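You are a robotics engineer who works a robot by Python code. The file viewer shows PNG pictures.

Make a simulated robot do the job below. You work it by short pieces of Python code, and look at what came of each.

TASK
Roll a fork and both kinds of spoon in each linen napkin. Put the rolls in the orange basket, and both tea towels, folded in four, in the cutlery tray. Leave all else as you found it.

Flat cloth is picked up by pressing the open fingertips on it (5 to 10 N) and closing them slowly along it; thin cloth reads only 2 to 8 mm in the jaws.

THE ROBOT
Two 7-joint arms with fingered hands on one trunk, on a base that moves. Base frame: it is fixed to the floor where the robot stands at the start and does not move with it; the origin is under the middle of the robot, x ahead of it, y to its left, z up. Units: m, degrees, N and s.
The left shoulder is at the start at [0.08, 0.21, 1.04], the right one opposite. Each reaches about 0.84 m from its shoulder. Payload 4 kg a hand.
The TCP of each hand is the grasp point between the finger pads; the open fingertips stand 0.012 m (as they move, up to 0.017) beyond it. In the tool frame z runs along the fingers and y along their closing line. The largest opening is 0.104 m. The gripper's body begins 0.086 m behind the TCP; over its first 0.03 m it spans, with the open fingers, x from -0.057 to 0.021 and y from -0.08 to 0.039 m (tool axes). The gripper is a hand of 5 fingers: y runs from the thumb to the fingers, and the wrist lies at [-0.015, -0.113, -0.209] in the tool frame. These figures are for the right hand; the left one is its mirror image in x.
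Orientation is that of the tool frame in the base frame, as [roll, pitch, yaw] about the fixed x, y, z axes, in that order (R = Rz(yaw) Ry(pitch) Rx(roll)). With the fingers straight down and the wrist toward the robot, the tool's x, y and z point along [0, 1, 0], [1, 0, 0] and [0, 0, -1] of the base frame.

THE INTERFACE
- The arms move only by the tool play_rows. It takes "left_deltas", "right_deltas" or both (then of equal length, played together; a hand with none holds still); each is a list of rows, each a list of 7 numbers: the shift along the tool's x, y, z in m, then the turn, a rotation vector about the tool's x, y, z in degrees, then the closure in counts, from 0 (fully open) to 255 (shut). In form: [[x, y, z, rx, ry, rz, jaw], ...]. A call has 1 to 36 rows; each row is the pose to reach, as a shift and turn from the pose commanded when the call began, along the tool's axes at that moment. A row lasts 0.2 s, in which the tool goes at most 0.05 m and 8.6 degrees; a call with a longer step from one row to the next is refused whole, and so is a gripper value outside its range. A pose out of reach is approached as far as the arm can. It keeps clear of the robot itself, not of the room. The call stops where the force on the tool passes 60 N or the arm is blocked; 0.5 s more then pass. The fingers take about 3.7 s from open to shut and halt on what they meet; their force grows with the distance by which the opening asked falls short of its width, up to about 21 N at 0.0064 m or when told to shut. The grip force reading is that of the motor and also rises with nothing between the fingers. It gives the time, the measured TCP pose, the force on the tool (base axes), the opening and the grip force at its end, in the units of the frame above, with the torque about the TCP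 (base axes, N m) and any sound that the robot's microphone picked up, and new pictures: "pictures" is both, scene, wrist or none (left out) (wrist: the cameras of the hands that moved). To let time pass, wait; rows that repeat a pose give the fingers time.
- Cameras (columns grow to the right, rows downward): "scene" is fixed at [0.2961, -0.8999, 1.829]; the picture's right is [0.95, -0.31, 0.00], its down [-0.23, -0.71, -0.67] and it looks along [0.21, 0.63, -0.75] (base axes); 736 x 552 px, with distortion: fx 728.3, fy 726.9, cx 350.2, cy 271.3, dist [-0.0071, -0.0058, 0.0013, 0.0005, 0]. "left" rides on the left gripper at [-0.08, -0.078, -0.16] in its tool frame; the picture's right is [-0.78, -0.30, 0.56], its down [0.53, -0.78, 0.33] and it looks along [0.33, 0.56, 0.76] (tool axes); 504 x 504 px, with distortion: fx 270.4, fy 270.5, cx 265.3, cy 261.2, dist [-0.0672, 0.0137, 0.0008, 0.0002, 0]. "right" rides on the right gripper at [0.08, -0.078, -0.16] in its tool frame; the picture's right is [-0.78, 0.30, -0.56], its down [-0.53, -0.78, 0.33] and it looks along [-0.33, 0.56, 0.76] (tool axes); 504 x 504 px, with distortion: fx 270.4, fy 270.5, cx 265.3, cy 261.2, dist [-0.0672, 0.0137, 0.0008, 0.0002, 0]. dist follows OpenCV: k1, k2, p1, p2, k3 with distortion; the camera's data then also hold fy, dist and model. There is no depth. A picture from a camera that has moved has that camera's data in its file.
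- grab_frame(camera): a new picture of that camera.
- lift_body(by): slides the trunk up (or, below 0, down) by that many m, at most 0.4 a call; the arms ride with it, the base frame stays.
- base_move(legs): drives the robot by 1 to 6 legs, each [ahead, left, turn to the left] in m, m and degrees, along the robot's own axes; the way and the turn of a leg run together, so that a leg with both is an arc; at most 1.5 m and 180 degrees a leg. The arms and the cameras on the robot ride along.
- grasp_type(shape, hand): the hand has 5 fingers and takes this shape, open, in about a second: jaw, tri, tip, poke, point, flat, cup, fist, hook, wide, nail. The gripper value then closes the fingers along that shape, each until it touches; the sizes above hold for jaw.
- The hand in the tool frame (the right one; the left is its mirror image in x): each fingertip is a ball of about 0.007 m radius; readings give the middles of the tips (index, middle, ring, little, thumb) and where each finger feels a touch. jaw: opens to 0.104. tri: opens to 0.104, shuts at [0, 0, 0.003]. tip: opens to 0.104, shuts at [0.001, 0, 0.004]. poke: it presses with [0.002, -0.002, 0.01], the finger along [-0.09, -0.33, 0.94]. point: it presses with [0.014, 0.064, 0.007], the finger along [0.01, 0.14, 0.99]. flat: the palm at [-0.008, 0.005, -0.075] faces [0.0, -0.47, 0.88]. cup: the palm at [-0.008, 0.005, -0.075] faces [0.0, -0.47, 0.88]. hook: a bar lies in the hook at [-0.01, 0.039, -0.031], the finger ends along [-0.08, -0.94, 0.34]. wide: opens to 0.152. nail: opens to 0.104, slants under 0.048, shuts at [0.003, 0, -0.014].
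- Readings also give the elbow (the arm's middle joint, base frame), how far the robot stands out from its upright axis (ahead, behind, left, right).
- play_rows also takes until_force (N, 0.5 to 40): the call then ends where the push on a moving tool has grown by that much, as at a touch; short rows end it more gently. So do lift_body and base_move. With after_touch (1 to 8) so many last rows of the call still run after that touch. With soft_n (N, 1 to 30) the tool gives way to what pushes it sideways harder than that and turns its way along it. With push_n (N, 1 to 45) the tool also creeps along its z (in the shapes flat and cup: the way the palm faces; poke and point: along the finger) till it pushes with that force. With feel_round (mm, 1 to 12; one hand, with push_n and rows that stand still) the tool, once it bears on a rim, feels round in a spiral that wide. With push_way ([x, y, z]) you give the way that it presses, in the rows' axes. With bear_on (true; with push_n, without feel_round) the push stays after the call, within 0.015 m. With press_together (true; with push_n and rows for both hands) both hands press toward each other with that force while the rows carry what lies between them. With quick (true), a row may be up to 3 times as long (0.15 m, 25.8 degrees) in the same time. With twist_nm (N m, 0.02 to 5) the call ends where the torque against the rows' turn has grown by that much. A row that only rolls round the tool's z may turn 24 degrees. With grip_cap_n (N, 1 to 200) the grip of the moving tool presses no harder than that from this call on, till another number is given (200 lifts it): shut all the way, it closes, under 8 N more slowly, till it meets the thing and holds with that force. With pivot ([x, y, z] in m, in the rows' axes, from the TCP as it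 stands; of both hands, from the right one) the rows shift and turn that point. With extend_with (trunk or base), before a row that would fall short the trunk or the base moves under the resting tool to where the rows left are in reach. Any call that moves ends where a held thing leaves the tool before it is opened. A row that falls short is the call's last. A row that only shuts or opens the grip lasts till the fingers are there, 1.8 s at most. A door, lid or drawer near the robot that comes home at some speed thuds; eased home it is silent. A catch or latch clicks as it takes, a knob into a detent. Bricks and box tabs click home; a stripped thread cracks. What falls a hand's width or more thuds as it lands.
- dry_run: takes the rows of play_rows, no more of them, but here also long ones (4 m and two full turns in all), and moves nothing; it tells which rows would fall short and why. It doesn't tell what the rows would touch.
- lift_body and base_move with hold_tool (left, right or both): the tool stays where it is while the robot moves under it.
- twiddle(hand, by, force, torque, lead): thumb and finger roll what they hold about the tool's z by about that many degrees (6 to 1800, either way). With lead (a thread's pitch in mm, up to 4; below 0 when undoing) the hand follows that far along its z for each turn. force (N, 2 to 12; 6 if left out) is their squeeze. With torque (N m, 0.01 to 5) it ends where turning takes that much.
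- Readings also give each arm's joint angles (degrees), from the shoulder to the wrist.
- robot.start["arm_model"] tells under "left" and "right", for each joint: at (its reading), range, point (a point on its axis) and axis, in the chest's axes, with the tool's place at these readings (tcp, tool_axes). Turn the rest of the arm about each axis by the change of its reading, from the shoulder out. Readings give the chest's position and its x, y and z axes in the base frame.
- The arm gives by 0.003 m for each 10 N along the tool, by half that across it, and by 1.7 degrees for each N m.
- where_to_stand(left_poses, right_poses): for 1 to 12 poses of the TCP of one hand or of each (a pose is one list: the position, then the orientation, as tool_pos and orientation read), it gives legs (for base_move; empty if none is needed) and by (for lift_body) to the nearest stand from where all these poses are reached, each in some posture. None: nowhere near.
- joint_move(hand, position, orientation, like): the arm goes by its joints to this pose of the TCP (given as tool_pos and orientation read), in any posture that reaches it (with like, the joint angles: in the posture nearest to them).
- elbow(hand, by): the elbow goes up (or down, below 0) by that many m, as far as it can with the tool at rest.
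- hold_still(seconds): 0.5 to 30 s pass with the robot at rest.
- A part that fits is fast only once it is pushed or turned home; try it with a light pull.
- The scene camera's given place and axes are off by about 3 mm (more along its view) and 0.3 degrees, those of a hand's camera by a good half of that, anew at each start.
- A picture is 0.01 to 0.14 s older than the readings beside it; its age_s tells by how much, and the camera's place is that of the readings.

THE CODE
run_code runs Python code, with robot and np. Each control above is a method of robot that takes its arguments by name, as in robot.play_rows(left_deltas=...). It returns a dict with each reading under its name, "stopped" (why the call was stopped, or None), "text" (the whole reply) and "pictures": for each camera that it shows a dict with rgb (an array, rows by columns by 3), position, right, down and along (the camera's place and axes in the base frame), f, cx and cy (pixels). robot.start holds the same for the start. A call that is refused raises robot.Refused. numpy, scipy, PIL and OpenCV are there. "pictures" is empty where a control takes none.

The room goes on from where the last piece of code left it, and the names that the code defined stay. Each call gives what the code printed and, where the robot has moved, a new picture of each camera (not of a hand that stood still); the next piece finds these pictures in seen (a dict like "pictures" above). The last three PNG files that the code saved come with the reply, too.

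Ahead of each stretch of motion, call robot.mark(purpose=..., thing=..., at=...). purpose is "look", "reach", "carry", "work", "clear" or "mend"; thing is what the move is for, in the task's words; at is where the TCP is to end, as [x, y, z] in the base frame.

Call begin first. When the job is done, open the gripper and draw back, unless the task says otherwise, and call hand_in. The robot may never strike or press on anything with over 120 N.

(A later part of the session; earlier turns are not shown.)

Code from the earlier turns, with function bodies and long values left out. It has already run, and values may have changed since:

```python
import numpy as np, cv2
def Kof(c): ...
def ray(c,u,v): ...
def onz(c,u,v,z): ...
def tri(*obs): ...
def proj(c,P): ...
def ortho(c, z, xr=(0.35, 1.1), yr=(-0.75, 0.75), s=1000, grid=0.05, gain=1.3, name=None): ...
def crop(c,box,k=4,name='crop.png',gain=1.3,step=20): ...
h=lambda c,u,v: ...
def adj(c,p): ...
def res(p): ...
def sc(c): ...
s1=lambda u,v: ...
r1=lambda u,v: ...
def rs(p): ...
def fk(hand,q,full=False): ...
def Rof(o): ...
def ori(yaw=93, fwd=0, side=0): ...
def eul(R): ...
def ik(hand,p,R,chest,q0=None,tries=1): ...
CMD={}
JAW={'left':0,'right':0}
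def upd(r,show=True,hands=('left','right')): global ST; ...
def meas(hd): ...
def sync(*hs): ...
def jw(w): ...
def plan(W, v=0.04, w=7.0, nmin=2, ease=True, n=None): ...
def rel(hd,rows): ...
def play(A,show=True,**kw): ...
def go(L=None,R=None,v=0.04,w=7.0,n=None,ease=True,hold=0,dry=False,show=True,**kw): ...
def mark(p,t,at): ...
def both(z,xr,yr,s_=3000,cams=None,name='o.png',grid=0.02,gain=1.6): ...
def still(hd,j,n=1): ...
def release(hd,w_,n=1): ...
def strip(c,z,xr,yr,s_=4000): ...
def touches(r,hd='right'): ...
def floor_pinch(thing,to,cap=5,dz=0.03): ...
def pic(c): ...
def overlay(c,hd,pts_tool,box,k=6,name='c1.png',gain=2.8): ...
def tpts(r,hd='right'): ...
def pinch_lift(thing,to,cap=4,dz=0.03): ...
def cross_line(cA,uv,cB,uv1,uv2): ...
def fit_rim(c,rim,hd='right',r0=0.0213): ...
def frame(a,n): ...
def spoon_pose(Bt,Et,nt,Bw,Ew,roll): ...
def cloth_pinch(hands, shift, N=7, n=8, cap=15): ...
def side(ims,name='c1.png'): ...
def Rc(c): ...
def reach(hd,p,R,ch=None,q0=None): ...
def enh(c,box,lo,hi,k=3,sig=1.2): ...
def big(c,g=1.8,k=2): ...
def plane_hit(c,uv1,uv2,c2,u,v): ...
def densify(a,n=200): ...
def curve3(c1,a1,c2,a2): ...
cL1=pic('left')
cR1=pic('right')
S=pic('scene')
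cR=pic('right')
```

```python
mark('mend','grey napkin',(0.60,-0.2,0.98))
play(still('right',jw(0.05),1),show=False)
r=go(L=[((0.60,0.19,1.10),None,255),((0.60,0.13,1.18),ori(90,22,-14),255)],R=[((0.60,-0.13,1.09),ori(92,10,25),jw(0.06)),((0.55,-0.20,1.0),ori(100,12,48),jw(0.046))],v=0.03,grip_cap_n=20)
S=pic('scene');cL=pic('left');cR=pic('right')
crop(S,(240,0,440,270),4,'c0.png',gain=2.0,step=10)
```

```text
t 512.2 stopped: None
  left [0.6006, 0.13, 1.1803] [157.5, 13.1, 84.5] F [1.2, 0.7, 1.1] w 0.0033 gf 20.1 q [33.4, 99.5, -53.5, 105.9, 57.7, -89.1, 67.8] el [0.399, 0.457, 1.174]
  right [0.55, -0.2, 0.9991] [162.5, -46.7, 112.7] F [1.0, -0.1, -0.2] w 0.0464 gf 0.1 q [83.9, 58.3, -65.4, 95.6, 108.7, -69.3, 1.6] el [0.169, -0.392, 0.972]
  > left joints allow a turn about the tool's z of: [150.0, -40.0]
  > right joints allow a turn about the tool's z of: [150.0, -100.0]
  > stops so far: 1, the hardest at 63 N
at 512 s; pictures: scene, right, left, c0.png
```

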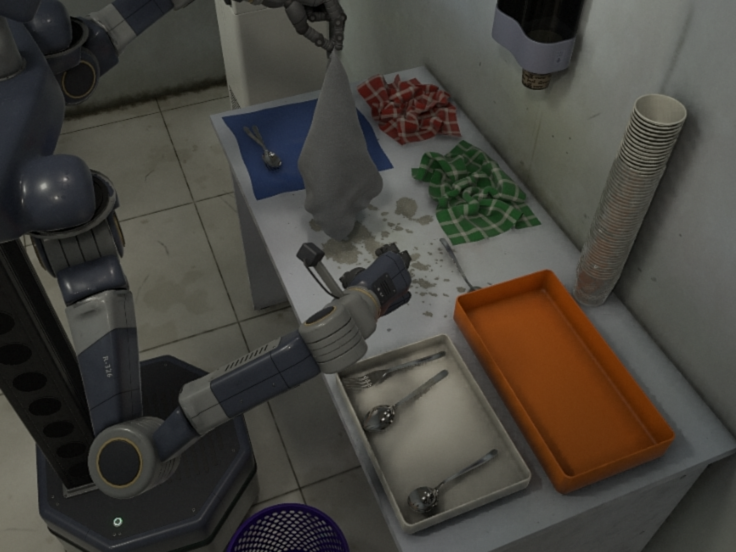

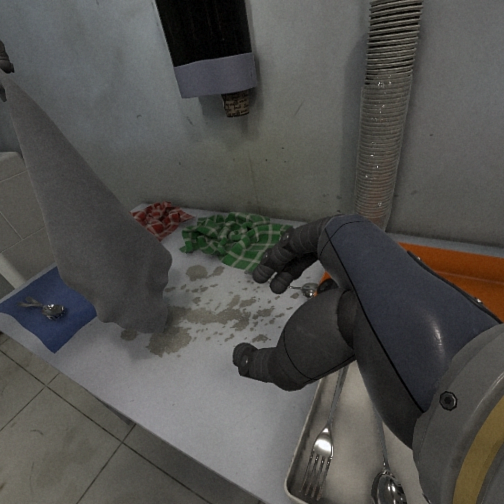

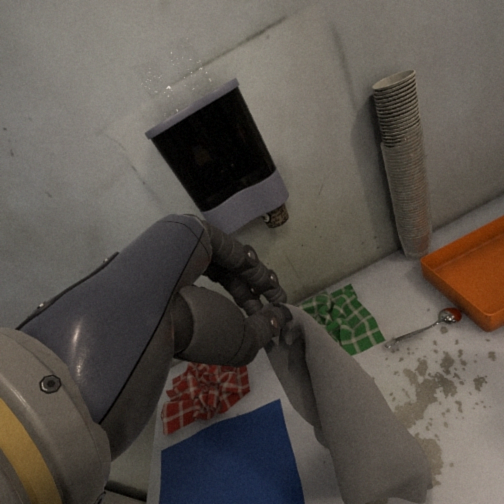

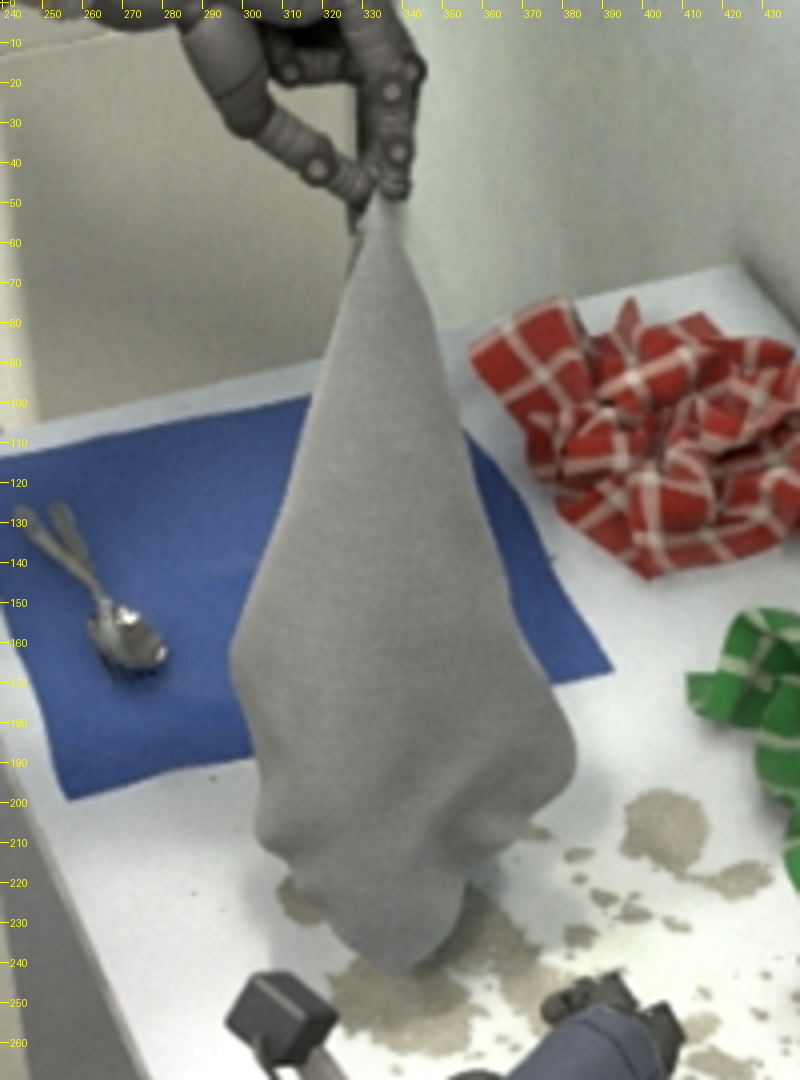

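```python
side([crop(cL,(250,290,450,504),4,None,gain=2.6),crop(cR,(0,60,200,350),3,None,gain=2.4)],'c1.png')
print(tri((S,339,242),(cR,150,334)),tri((S,383,189),(cR,171,259)),tri((S,297,163),(cR,60,275)))
```

```text
(array([0.5787, 0.074 , 0.7796]), [0.01, 0.01]) (array([0.6943, 0.1151, 0.8486]), [0.0002, 0.0002]) (array([0.5314, 0.1443, 0.9358]), [0.0018, 0.0018])
at 512 s; pictures: c1.png
```

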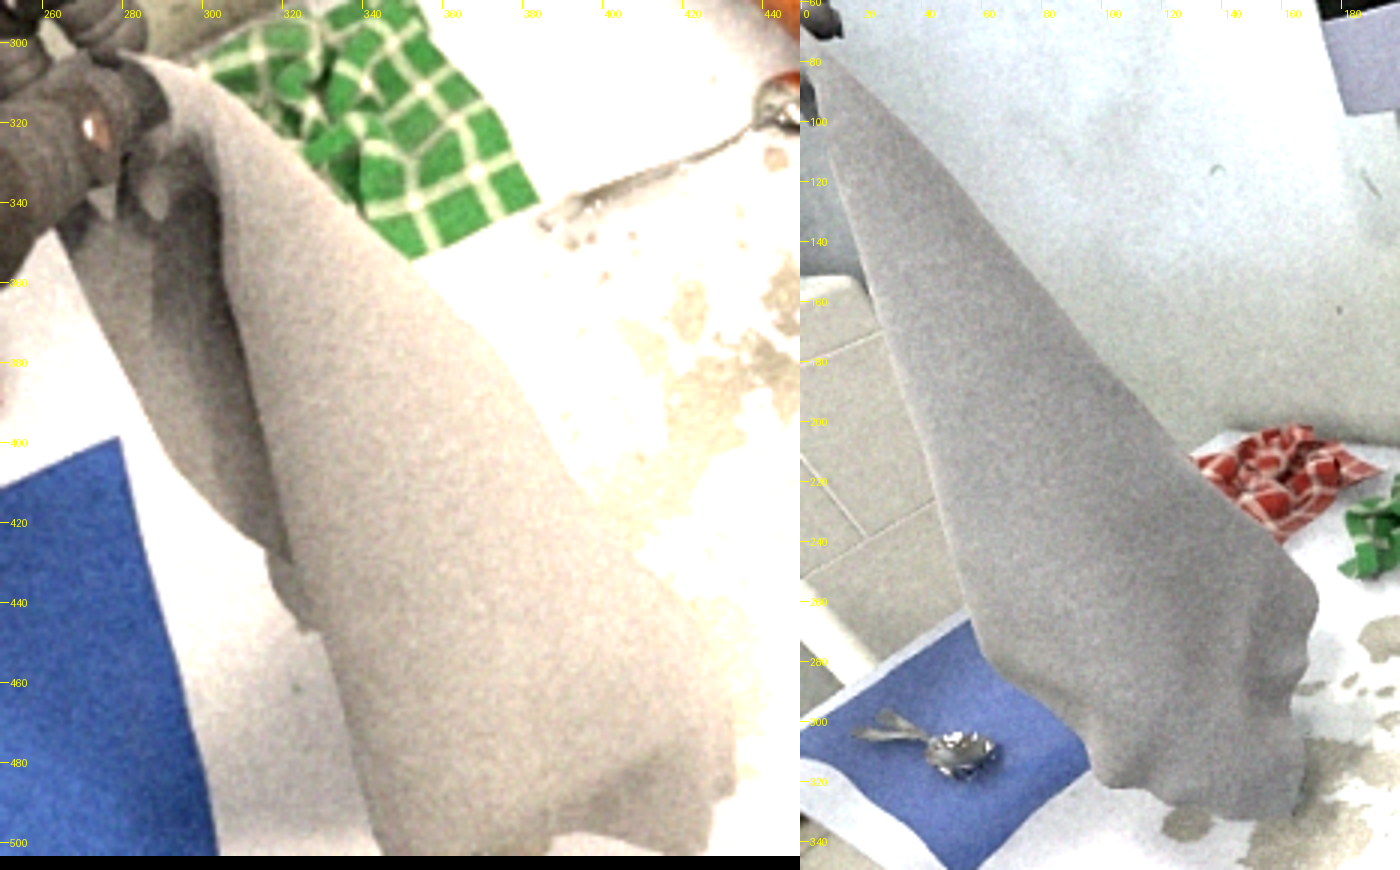

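```python
WP=[((0.57,0.14,1.18),ori(30,8,-10),255),((0.53,0.15,1.18),ori(-50,-10,-5),255)]
go(L=WP,v=0.03,w=7.5,dry=True);
```

```text
21 rows; left hand would fall short: row 18, 19, 20, 21 (row 18: the arm would meet the robot's body; short by 0.003 m and 7.0 degrees; the last pose is in reach with the trunk moved by 0.1 m; with extend_with the robot looks for a place from which the rows are in reach)
left fingertips at the last pose, as now bent (base frame): [[0.518, 0.151, 1.175], [0.533, 0.14, 1.176], [0.545, 0.123, 1.242], [0.553, 0.113, 1.247], [0.532, 0.153, 1.179]]
at 514 s; pictures: scene
```

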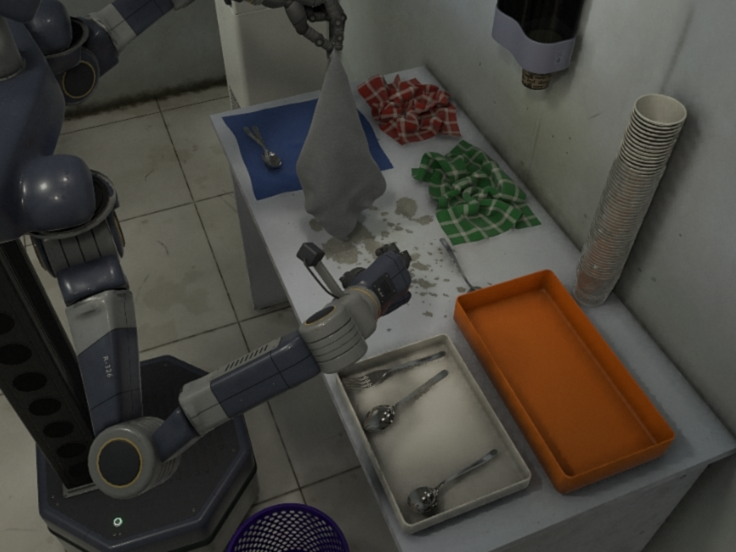

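```python
for p,o in(((0.60,0.10,1.17),(-25,10,0)),((0.60,0.10,1.17),(-25,10,20)),((0.64,0.06,1.16),(-25,20,25)),((0.58,0.12,1.17),(-35,10,15))):
    print(p,o);go(L=[((0.60,0.12,1.18),ori(35,15,-3),255),(p,ori(*o),255)],v=0.03,w=7.5,dry=True);
```

```text
(0.6, 0.1, 1.17) (-25, 10, 0)
18 rows; every row is in reach
left fingertips at the last pose, as now bent (base frame): [[0.589, 0.094, 1.167], [0.607, 0.091, 1.169], [0.629, 0.103, 1.233], [0.641, 0.1, 1.239], [0.601, 0.103, 1.168]]
(0.6, 0.1, 1.17) (-25, 10, 20)
17 rows; every row is in reach
left fingertips at the last pose, as now bent (base frame): [[0.59, 0.093, 1.165], [0.607, 0.092, 1.172], [0.608, 0.114, 1.237], [0.618, 0.113, 1.247], [0.601, 0.103, 1.168]]
(0.64, 0.06, 1.16) (-25, 20, 25)
17 rows; every row is in reach
left fingertips at the last pose, as now bent (base frame): [[0.63, 0.052, 1.157], [0.647, 0.052, 1.164], [0.647, 0.087, 1.224], [0.657, 0.088, 1.233], [0.641, 0.062, 1.157]]
(0.58, 0.12, 1.17) (-35, 10, 15)
19 rows; every row is in reach
left fingertips at the last pose, as now bent (base frame): [[0.568, 0.115, 1.166], [0.586, 0.11, 1.171], [0.595, 0.129, 1.237], [0.605, 0.125, 1.246], [0.581, 0.123, 1.168]]
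at 516 s; pictures: scene
```

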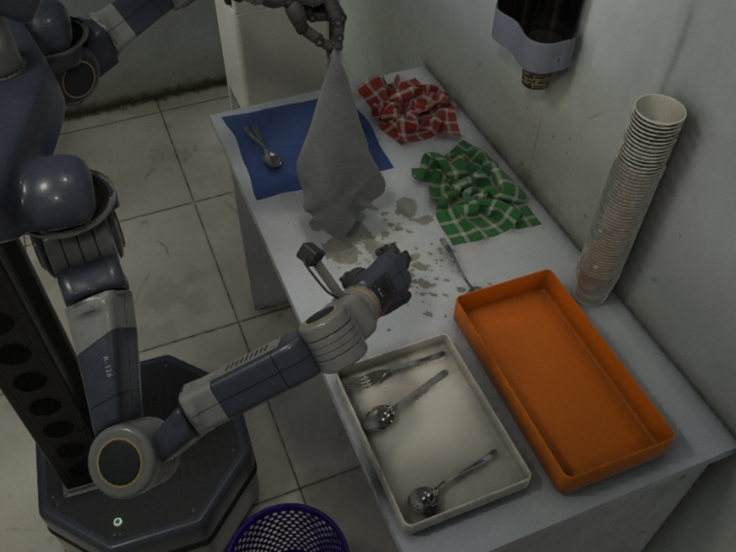

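```python
mark('mend','grey napkin',(0.61,0.09,1.19))
r=go(L=[((0.60,0.12,1.19),ori(35,15,-3),255),((0.61,0.09,1.19),ori(-33,12,12),255)],v=0.03,w=7,hold=3)
S=pic('scene');cL=pic('left');cR=pic('right')
side([crop(S,(270,20,430,280),4,None,gain=2.0,step=10),crop(cR,(0,50,240,370),3,None,gain=2.4)],'c1.png')
```

```text
t 521.6 stopped: None
  left [0.6103, 0.0902, 1.1896] [167.7, -11.5, -30.6] F [-0.2, 0.8, 0.8] w 0.0033 gf 20.1 q [6.9, 102.0, -39.6, 34.1, 107.7, -113.3, -76.2] el [0.452, 0.328, 1.182]
  > left_mean force: [-0.32, 0.29, 0.66]
  > right_mean force: [0.41, -0.24, -0.17]
  > left joints allow a turn about the tool's z of: [10.0, -120.0]
  > stops so far: 1, the hardest at 63 N
at 522 s; pictures: scene, left, c1.png
```

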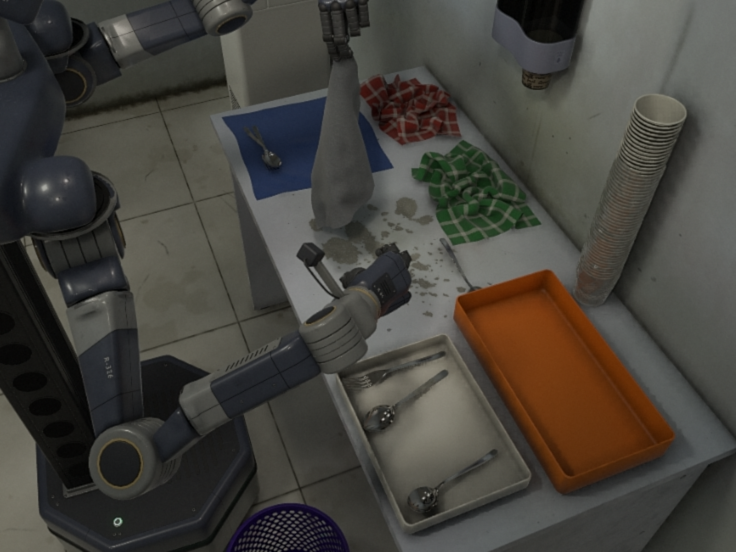

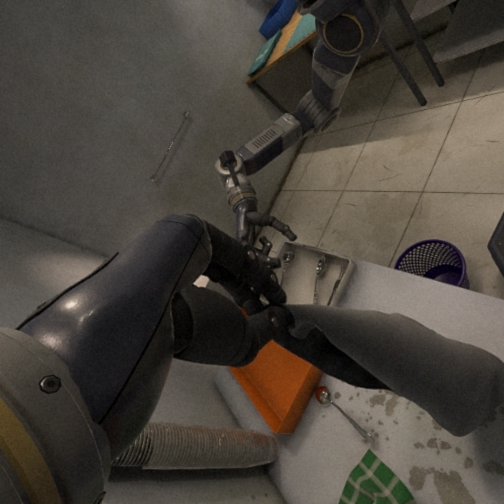

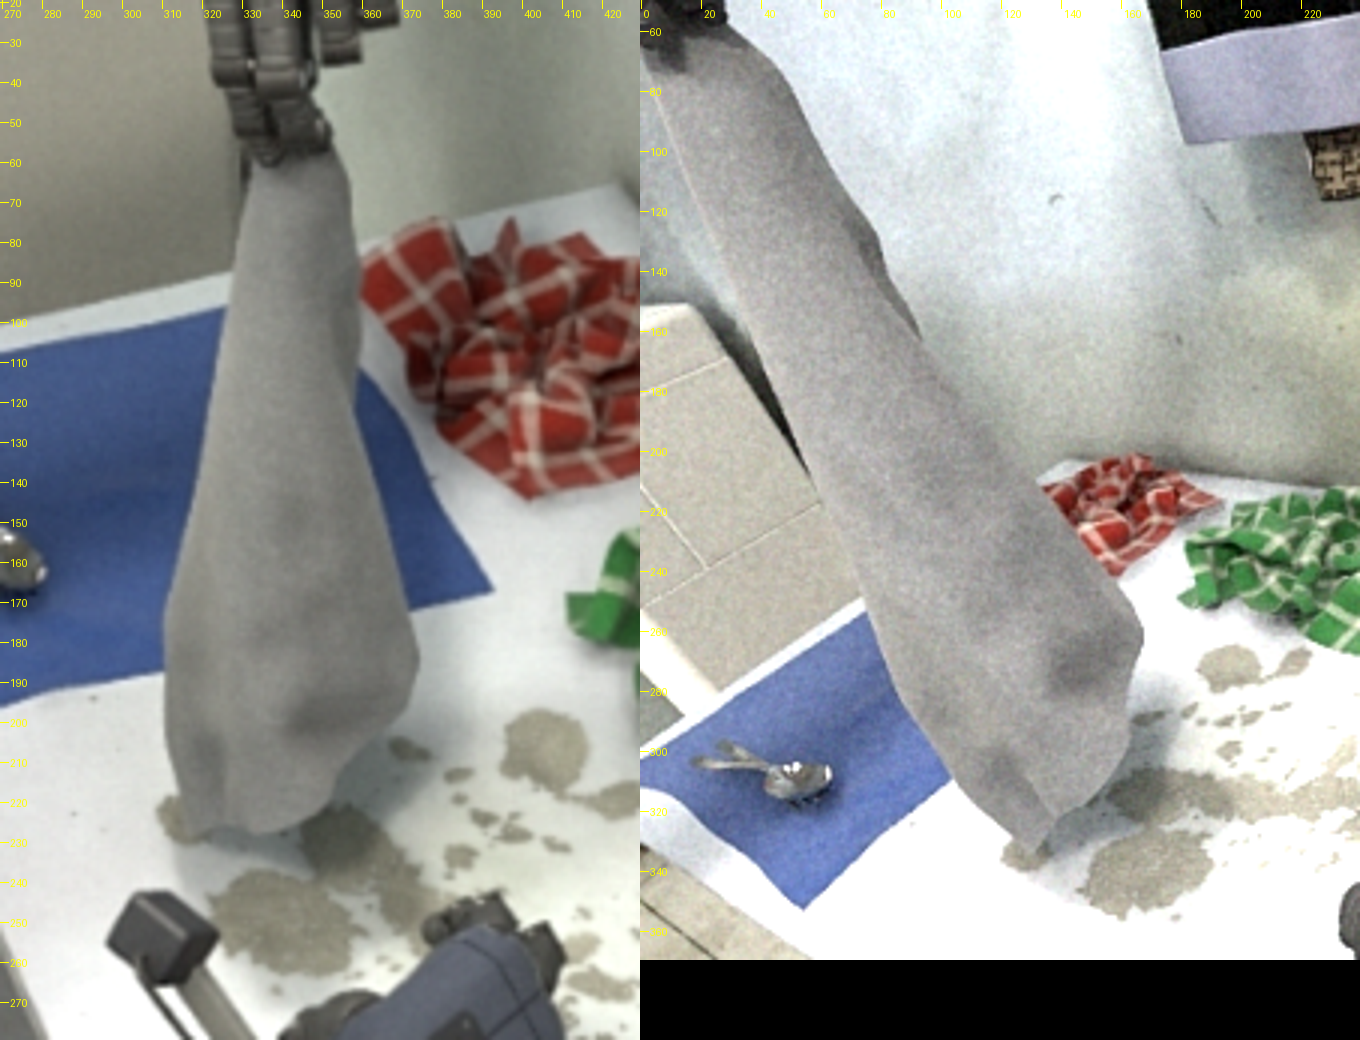

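```python
import time;time.sleep(1.5)
S=pic('scene');cL=pic('left');cR=pic('right')
print(tri((S,320,229),(cR,132,334)))
side([crop(S,(270,20,430,280),3,None,gain=2.0,step=10),crop(cR,(0,50,240,370),2,None,gain=2.4),crop(cL,(250,260,504,470),3,None,gain=2.8)],'c1.png')
```

```text
(array([0.5557, 0.1035, 0.7898]), [0.0018, 0.0018])
at 522 s; pictures: c1.png
```

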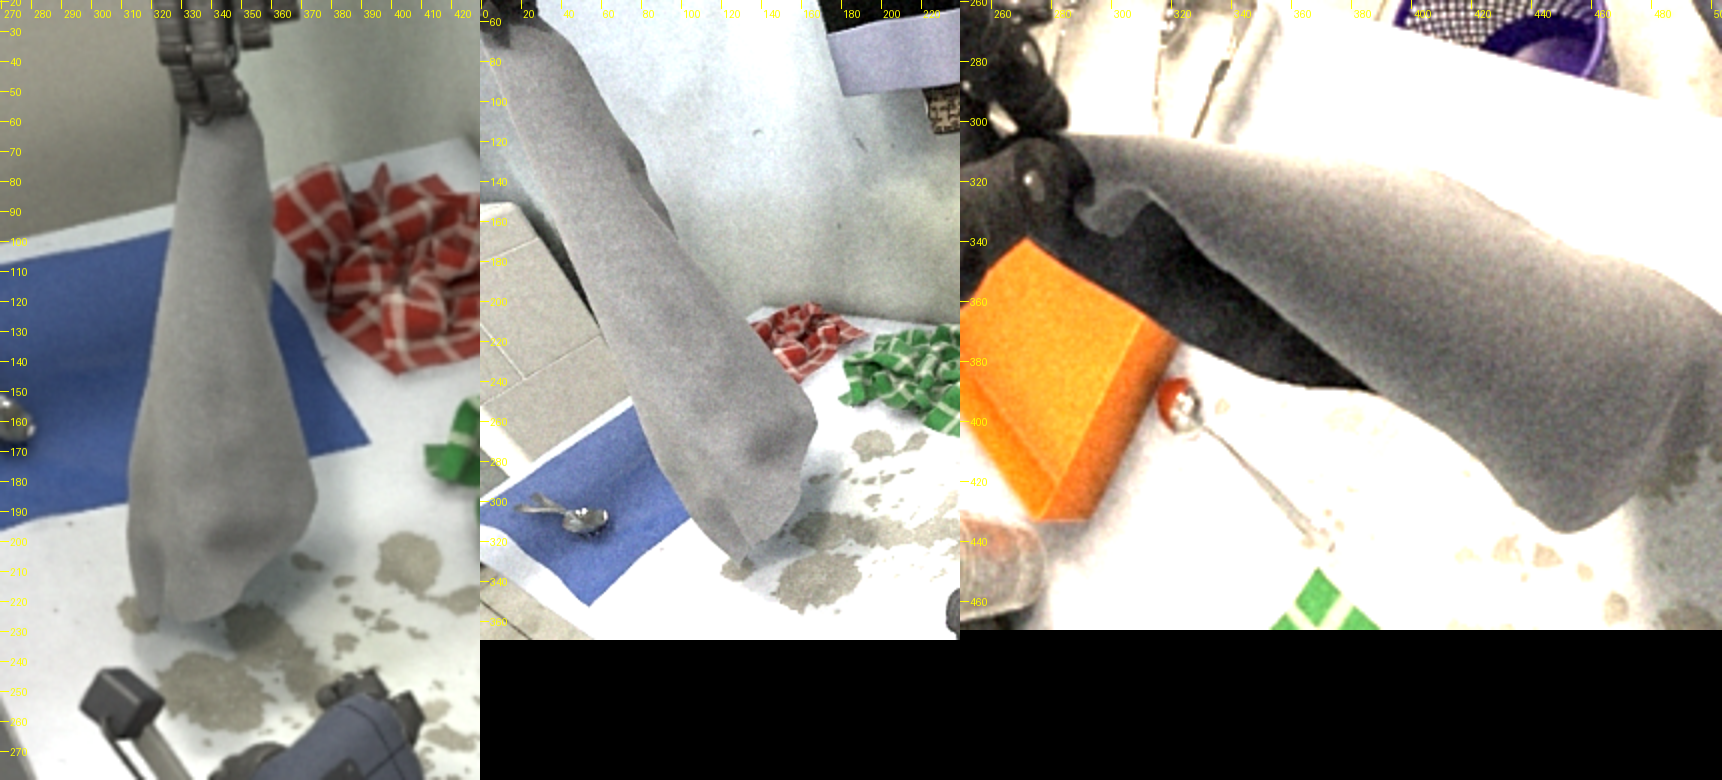

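```python
WP=[((0.69,0.02,1.16),ori(-25,25,35),255),((0.68,0.02,1.12),ori(-25,22,32),255),((0.56,0.10,0.98),ori(-22,10,15),255),((0.46,0.165,0.85),ori(-15,4,5),255)]
rr=go(L=WP,v=0.03,w=7,dry=True)
if 'every row' in rr['text']:
    mark('mend','grey napkin',(0.46,0.165,0.85))
    r=go(L=WP,v=0.03,w=7)
    S=pic('scene');cL=pic('left');cR=pic('right')
    both(0.755,(0.42,0.80),(-0.12,0.28),2000,[S,cL,cR],'o.png',gain=2.0)
```

```text
21 rows; every row is in reach
left fingertips at the last pose, as now bent (base frame): [[0.45, 0.157, 0.845], [0.469, 0.158, 0.849], [0.481, 0.169, 0.916], [0.493, 0.167, 0.923], [0.459, 0.169, 0.848]]
t 527.2 stopped: None
  left [0.4602, 0.1659, 0.8496] [175.9, -5.1, -14.8] F [-0.1, 0.2, 1.0] w 0.0033 gf 19.6 q [51.2, 43.5, -68.8, 103.6, 82.1, -93.7, -64.5] el [0.271, 0.448, 0.915]
  > left joints allow a turn about the tool's z of: [150.0, -230.0]
  > stops so far: 1, the hardest at 63 N
at 527 s; pictures: scene, left
```

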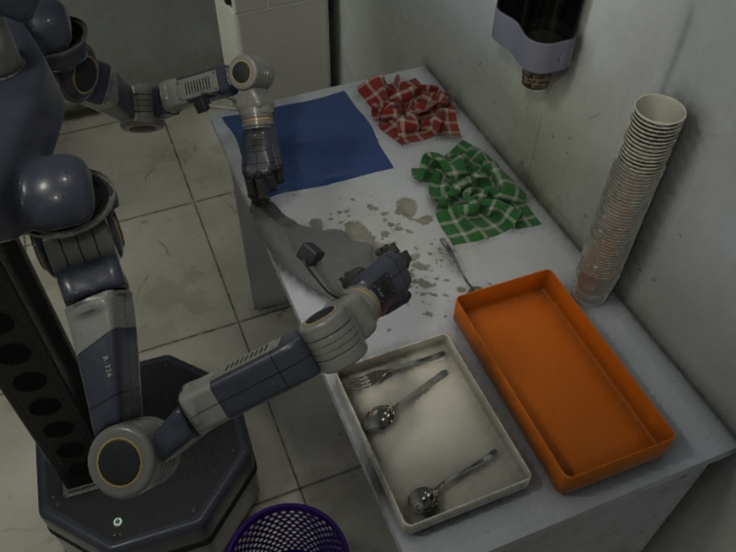

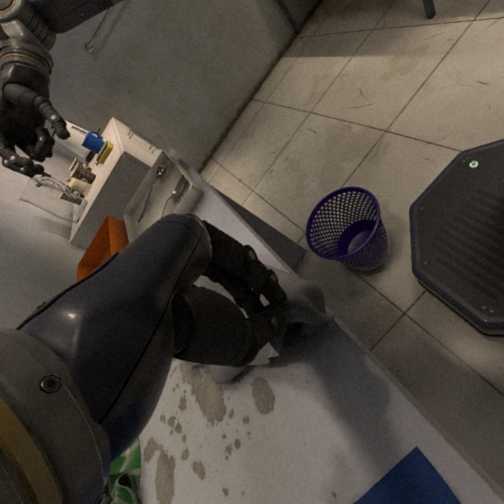

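```python
side([crop(S,(240,180,400,320),5,None,gain=2.0,step=10),crop(cR,(0,250,260,480),4,None,gain=2.2)],'c1.png')
```

```text
at 527 s; pictures: c1.png
```

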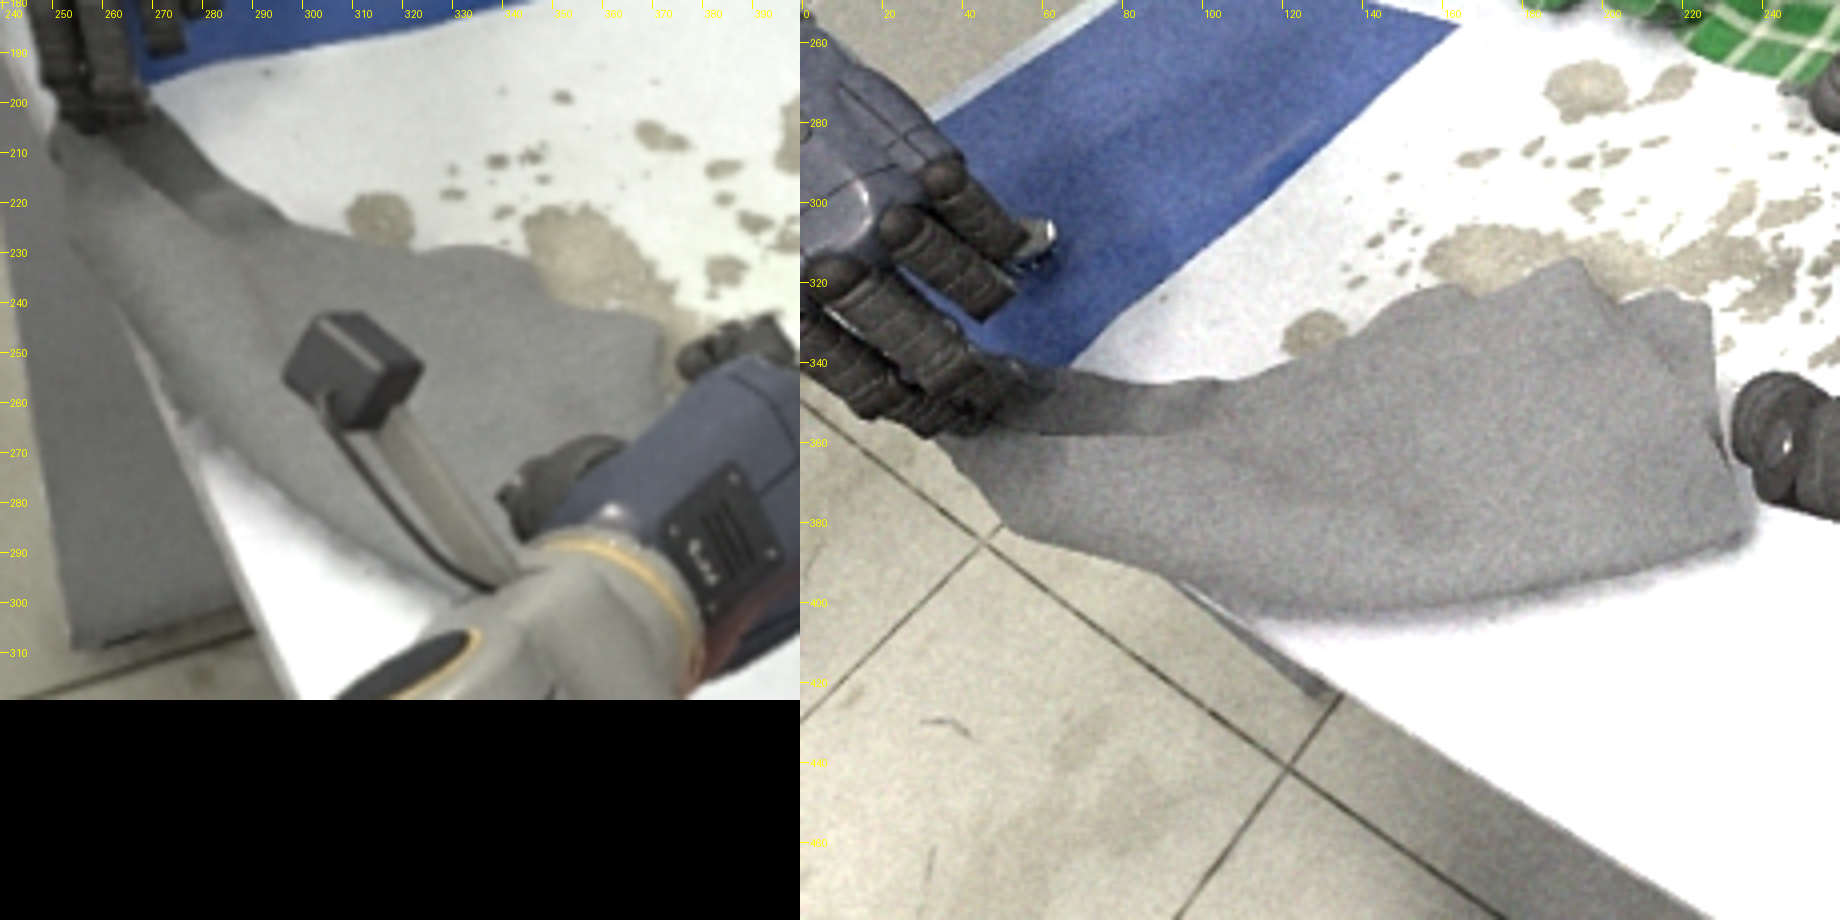

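```python
mark('mend','grey napkin',(0.68,-0.09,0.89))
r=go(R=[((0.62,-0.15,0.94),ori(98,6,25),None),((0.68,-0.10,0.885),ori(100,4,8),None)],v=0.035)
S=pic('scene');cL=pic('left');cR=pic('right')
both(0.757,(0.42,0.74),(-0.16,0.22),2600,[cR],'o.png',gain=2.0)
enh(cR,(0,150,330,504),40,100,3).save('c1.png')
```

```text
t 529.5 stopped: None
  right [0.68, -0.1, 0.8848] [176.2, -7.9, 100.5] F [0.9, -0.3, -0.4] w 0.0464 gf 0.0 q [47.8, 74.0, -84.2, 88.0, 58.4, -56.0, 35.3] el [0.339, -0.367, 1.052]
  > right joints allow a turn about the tool's z of: [150.0, -120.0]
  > stops so far: 1, the hardest at 63 N
at 529 s; pictures: scene, right, o.png, c1.png
```

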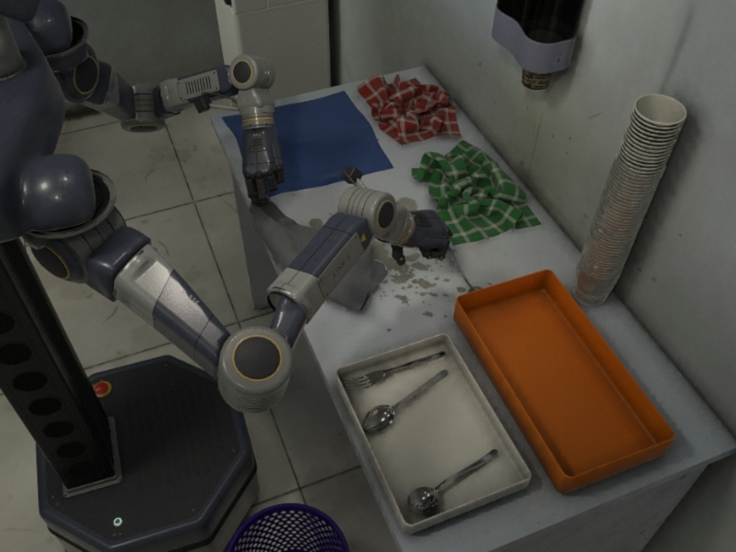

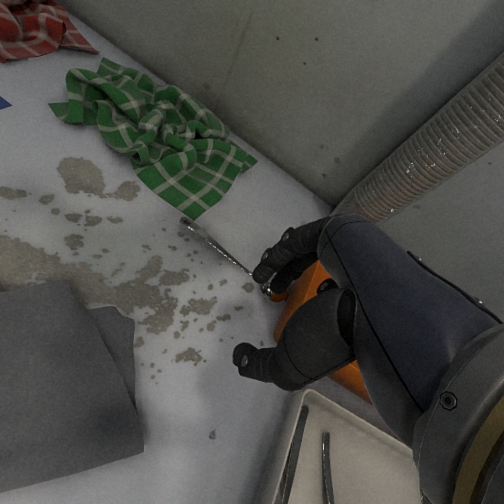

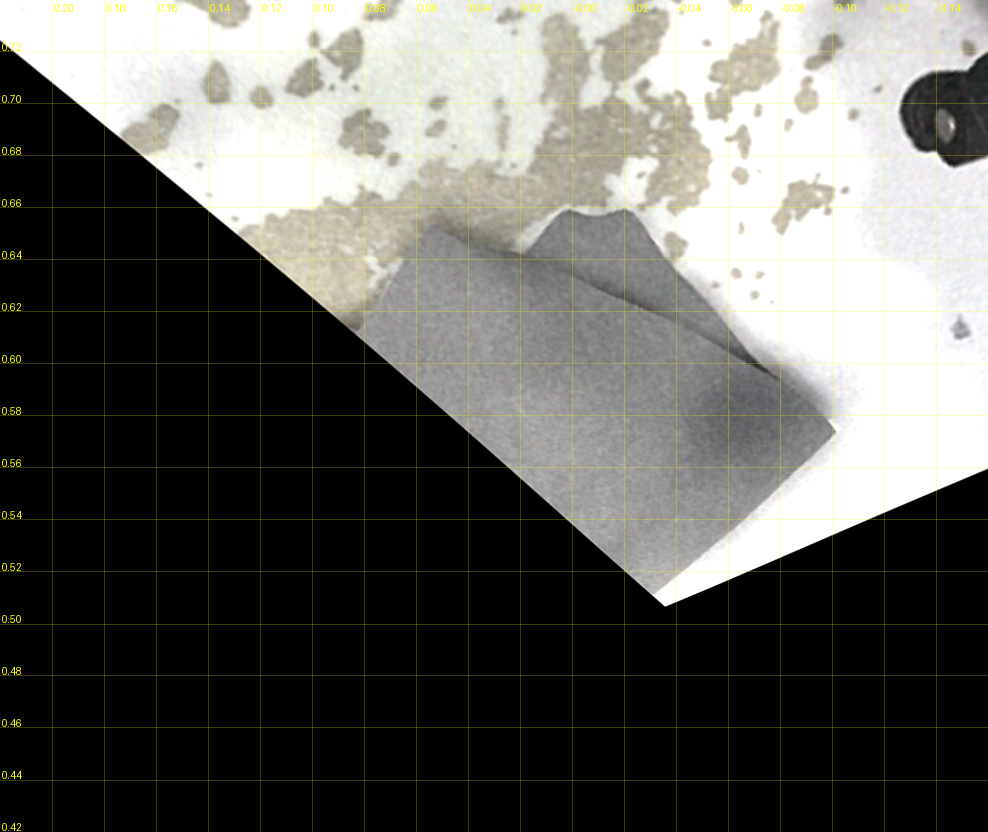

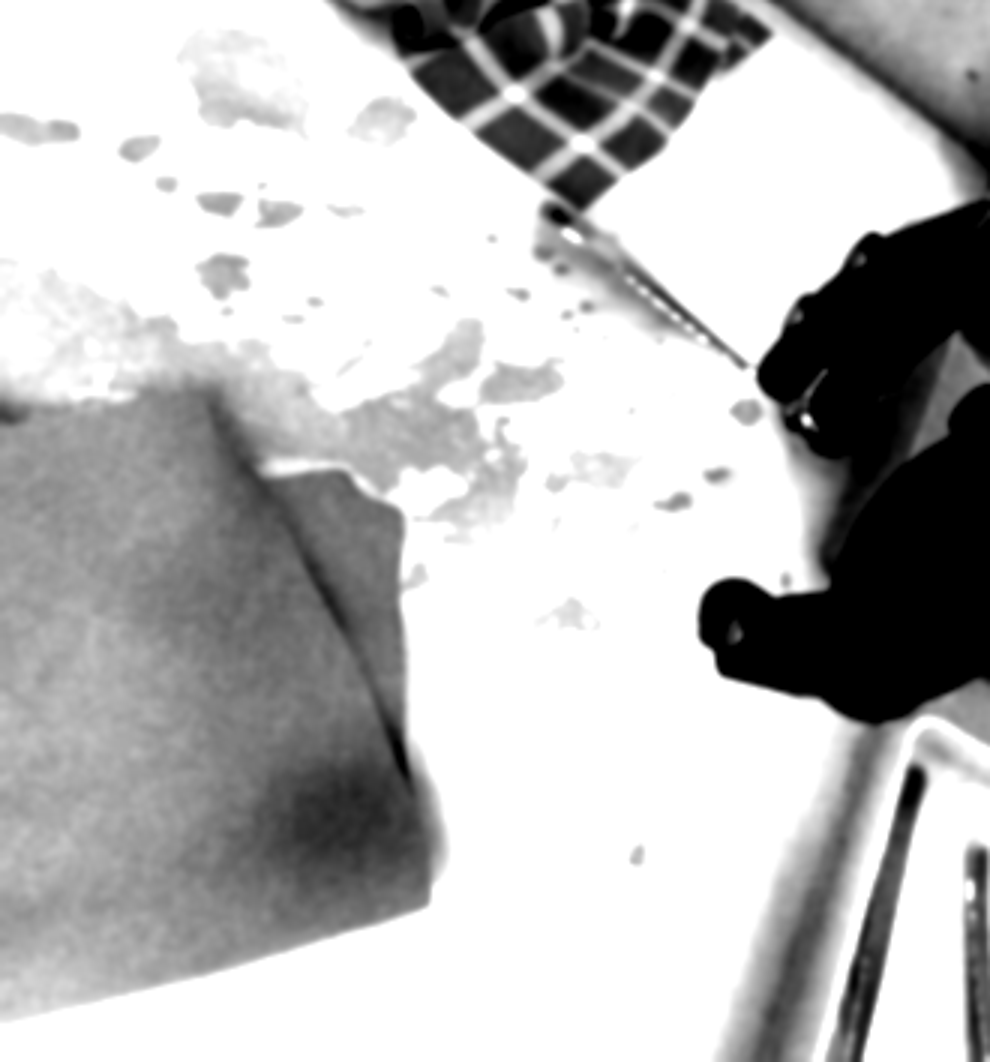

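```python
mark('mend','grey napkin',(0.50,0.20,0.78))
r=go(L=[((0.49,0.19,0.81),ori(-5,4,3),255),((0.505,0.205,0.778),ori(0,4,0),255)],v=0.025,show=False)
play(still('left',jw(0.04),1),show=False)
r=go(L=[((0.505,0.21,0.83),None,jw(0.046)),((0.56,0.23,0.89),ori(45,2,-4),None),((0.62,0.22,0.92),ori(80,0,-4),None)],v=0.035)
S=pic('scene');cL=pic('left');cR=pic('right')
both(0.757,(0.42,0.72),(-0.14,0.28),2400,[cL,S],'o.png',gain=2.0)
enh(cL,(200,200,504,504),45,115,3).save('c1.png')
```

```text
t 536.5 stopped: None
  left [0.6205, 0.2197, 0.9197] [-179.8, 4.1, 79.7] F [-1.0, -0.2, 0.5] w 0.0455 gf 0.0 q [38.7, 55.4, -57.4, 100.6, 40.6, -88.4, 27.8] el [0.337, 0.443, 0.957]
  > left joints allow a turn about the tool's z of: [150.0, -160.0]
  > stops so far: 1, the hardest at 63 N
at 537 s; pictures: scene, left, o.png, c1.png
```

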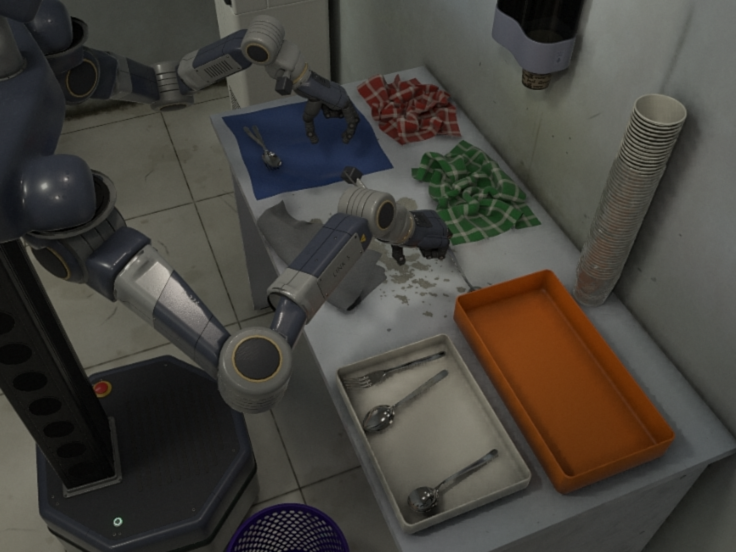

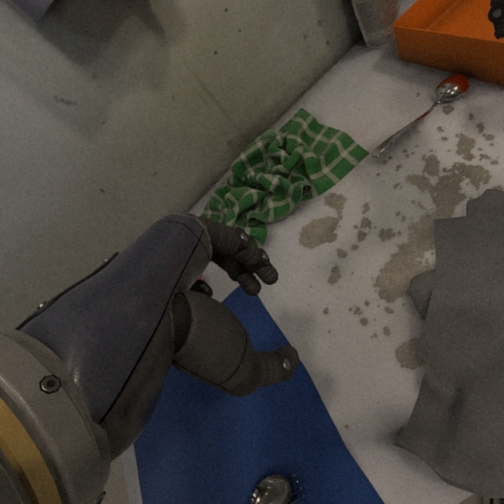

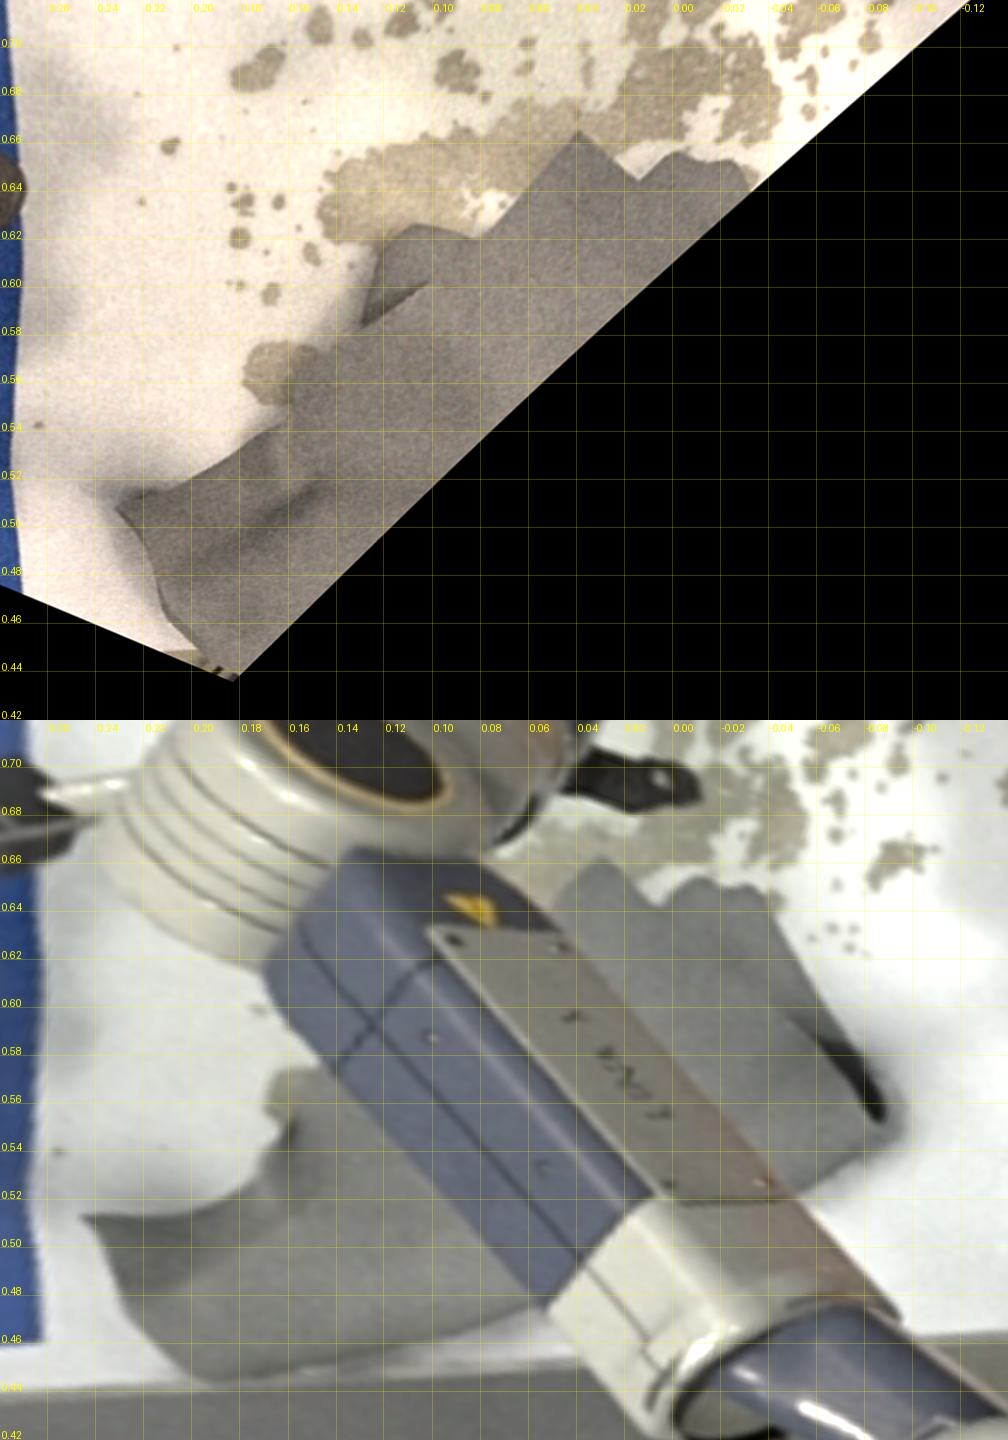

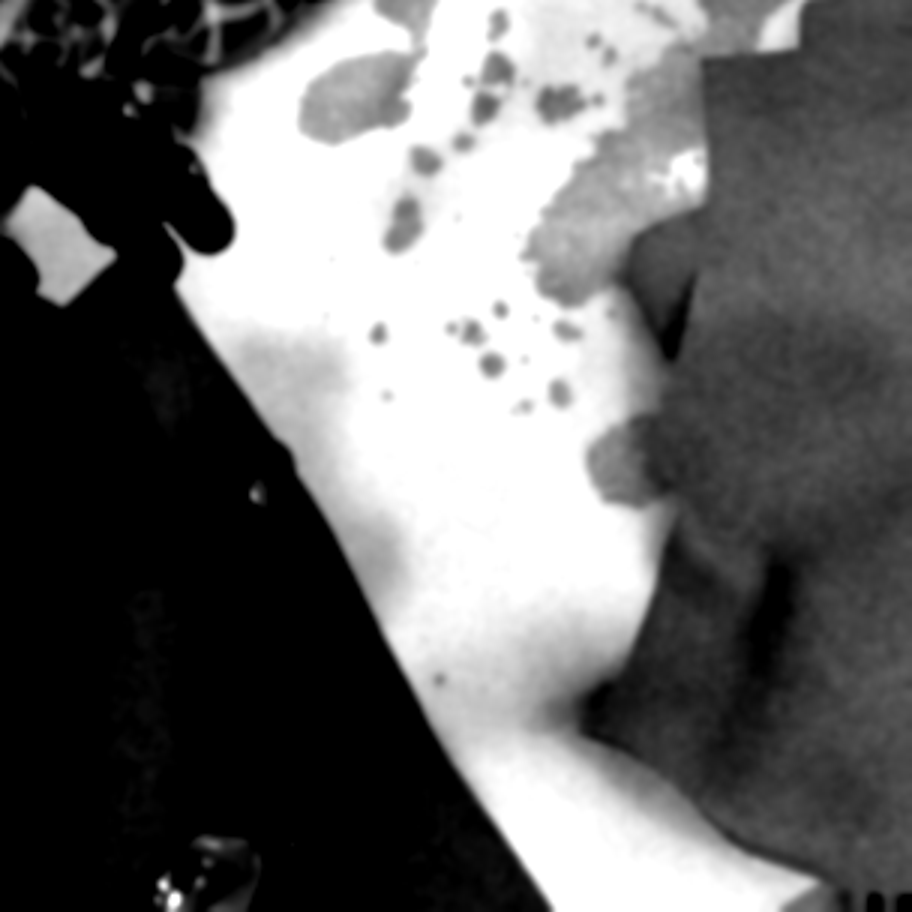

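```python
sync()
def tcp_for(R,tip,contact,up=0.0085): return np.array([contact[0],contact[1],contact[2]+up])-R.apply(tip)
R1=ori(47,-12,-15);tipM=np.array([0.009,0.030,0.004])
p1=tcp_for(R1,tipM,(0.650,0.037,0.7535));print(p1)
mark('mend','grey napkin',p1)
r=go(L=[(p1+[-0.005,0.02,0.05],R1,jw(0.046)),(p1,R1,jw(0.046))],R=[((0.64,-0.15,0.885),ori(110,3,10),None),((0.62,-0.17,0.88),ori(115,2,12),None)],v=0.035,show=False)
r=play(still('left',JAW['left'],3),push_n=4)
p=CMD['left'][0]
r=go(L=[(p+[0.058,0.045,0],None,None)],v=0.012,push_n=4)
S=pic('scene');cL=pic('left');cR=pic('right')
both(0.754,(0.50,0.78),(-0.12,0.20),2600,[cL,cR],'o.png',gain=2.0)
```

```text
[0.62425776 0.05053395 0.77429509]
t 539.8 stopped: None
  left [0.6242, 0.0497, 0.7702] [-167.9, 14.5, 50.1] F [0.2, -0.5, 1.8] w 0.0453 gf 0.0 q [10.9, 53.8, -58.6, 60.8, 58.8, -69.9, -1.4] el [0.388, 0.341, 0.951]
  > left_mean force: [0.11, -0.57, 0.51]
  > right_mean force: [1.45, -0.89, 0.29]
  > left joints allow a turn about the tool's z of: [50.0, -110.0]
  > stops so far: 1, the hardest at 63 N
t 542.0 stopped: None
  left [0.6811, 0.0935, 0.7703] [-168.5, 14.5, 49.8] F [-3.5, -1.2, 8.7] w 0.0455 gf 0.0 q [8.8, 59.7, -53.5, 44.3, 64.7, -68.7, -15.7] el [0.407, 0.334, 0.975]
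  > left_touch: [-, [0.013, 0.0279, 0.0123], -, -, -]
  > left joints allow a turn about the tool's z of: [30.0, -100.0]
  > stops so far: 1, the hardest at 63 N
at 542 s; pictures: scene, right, left, o.png
```

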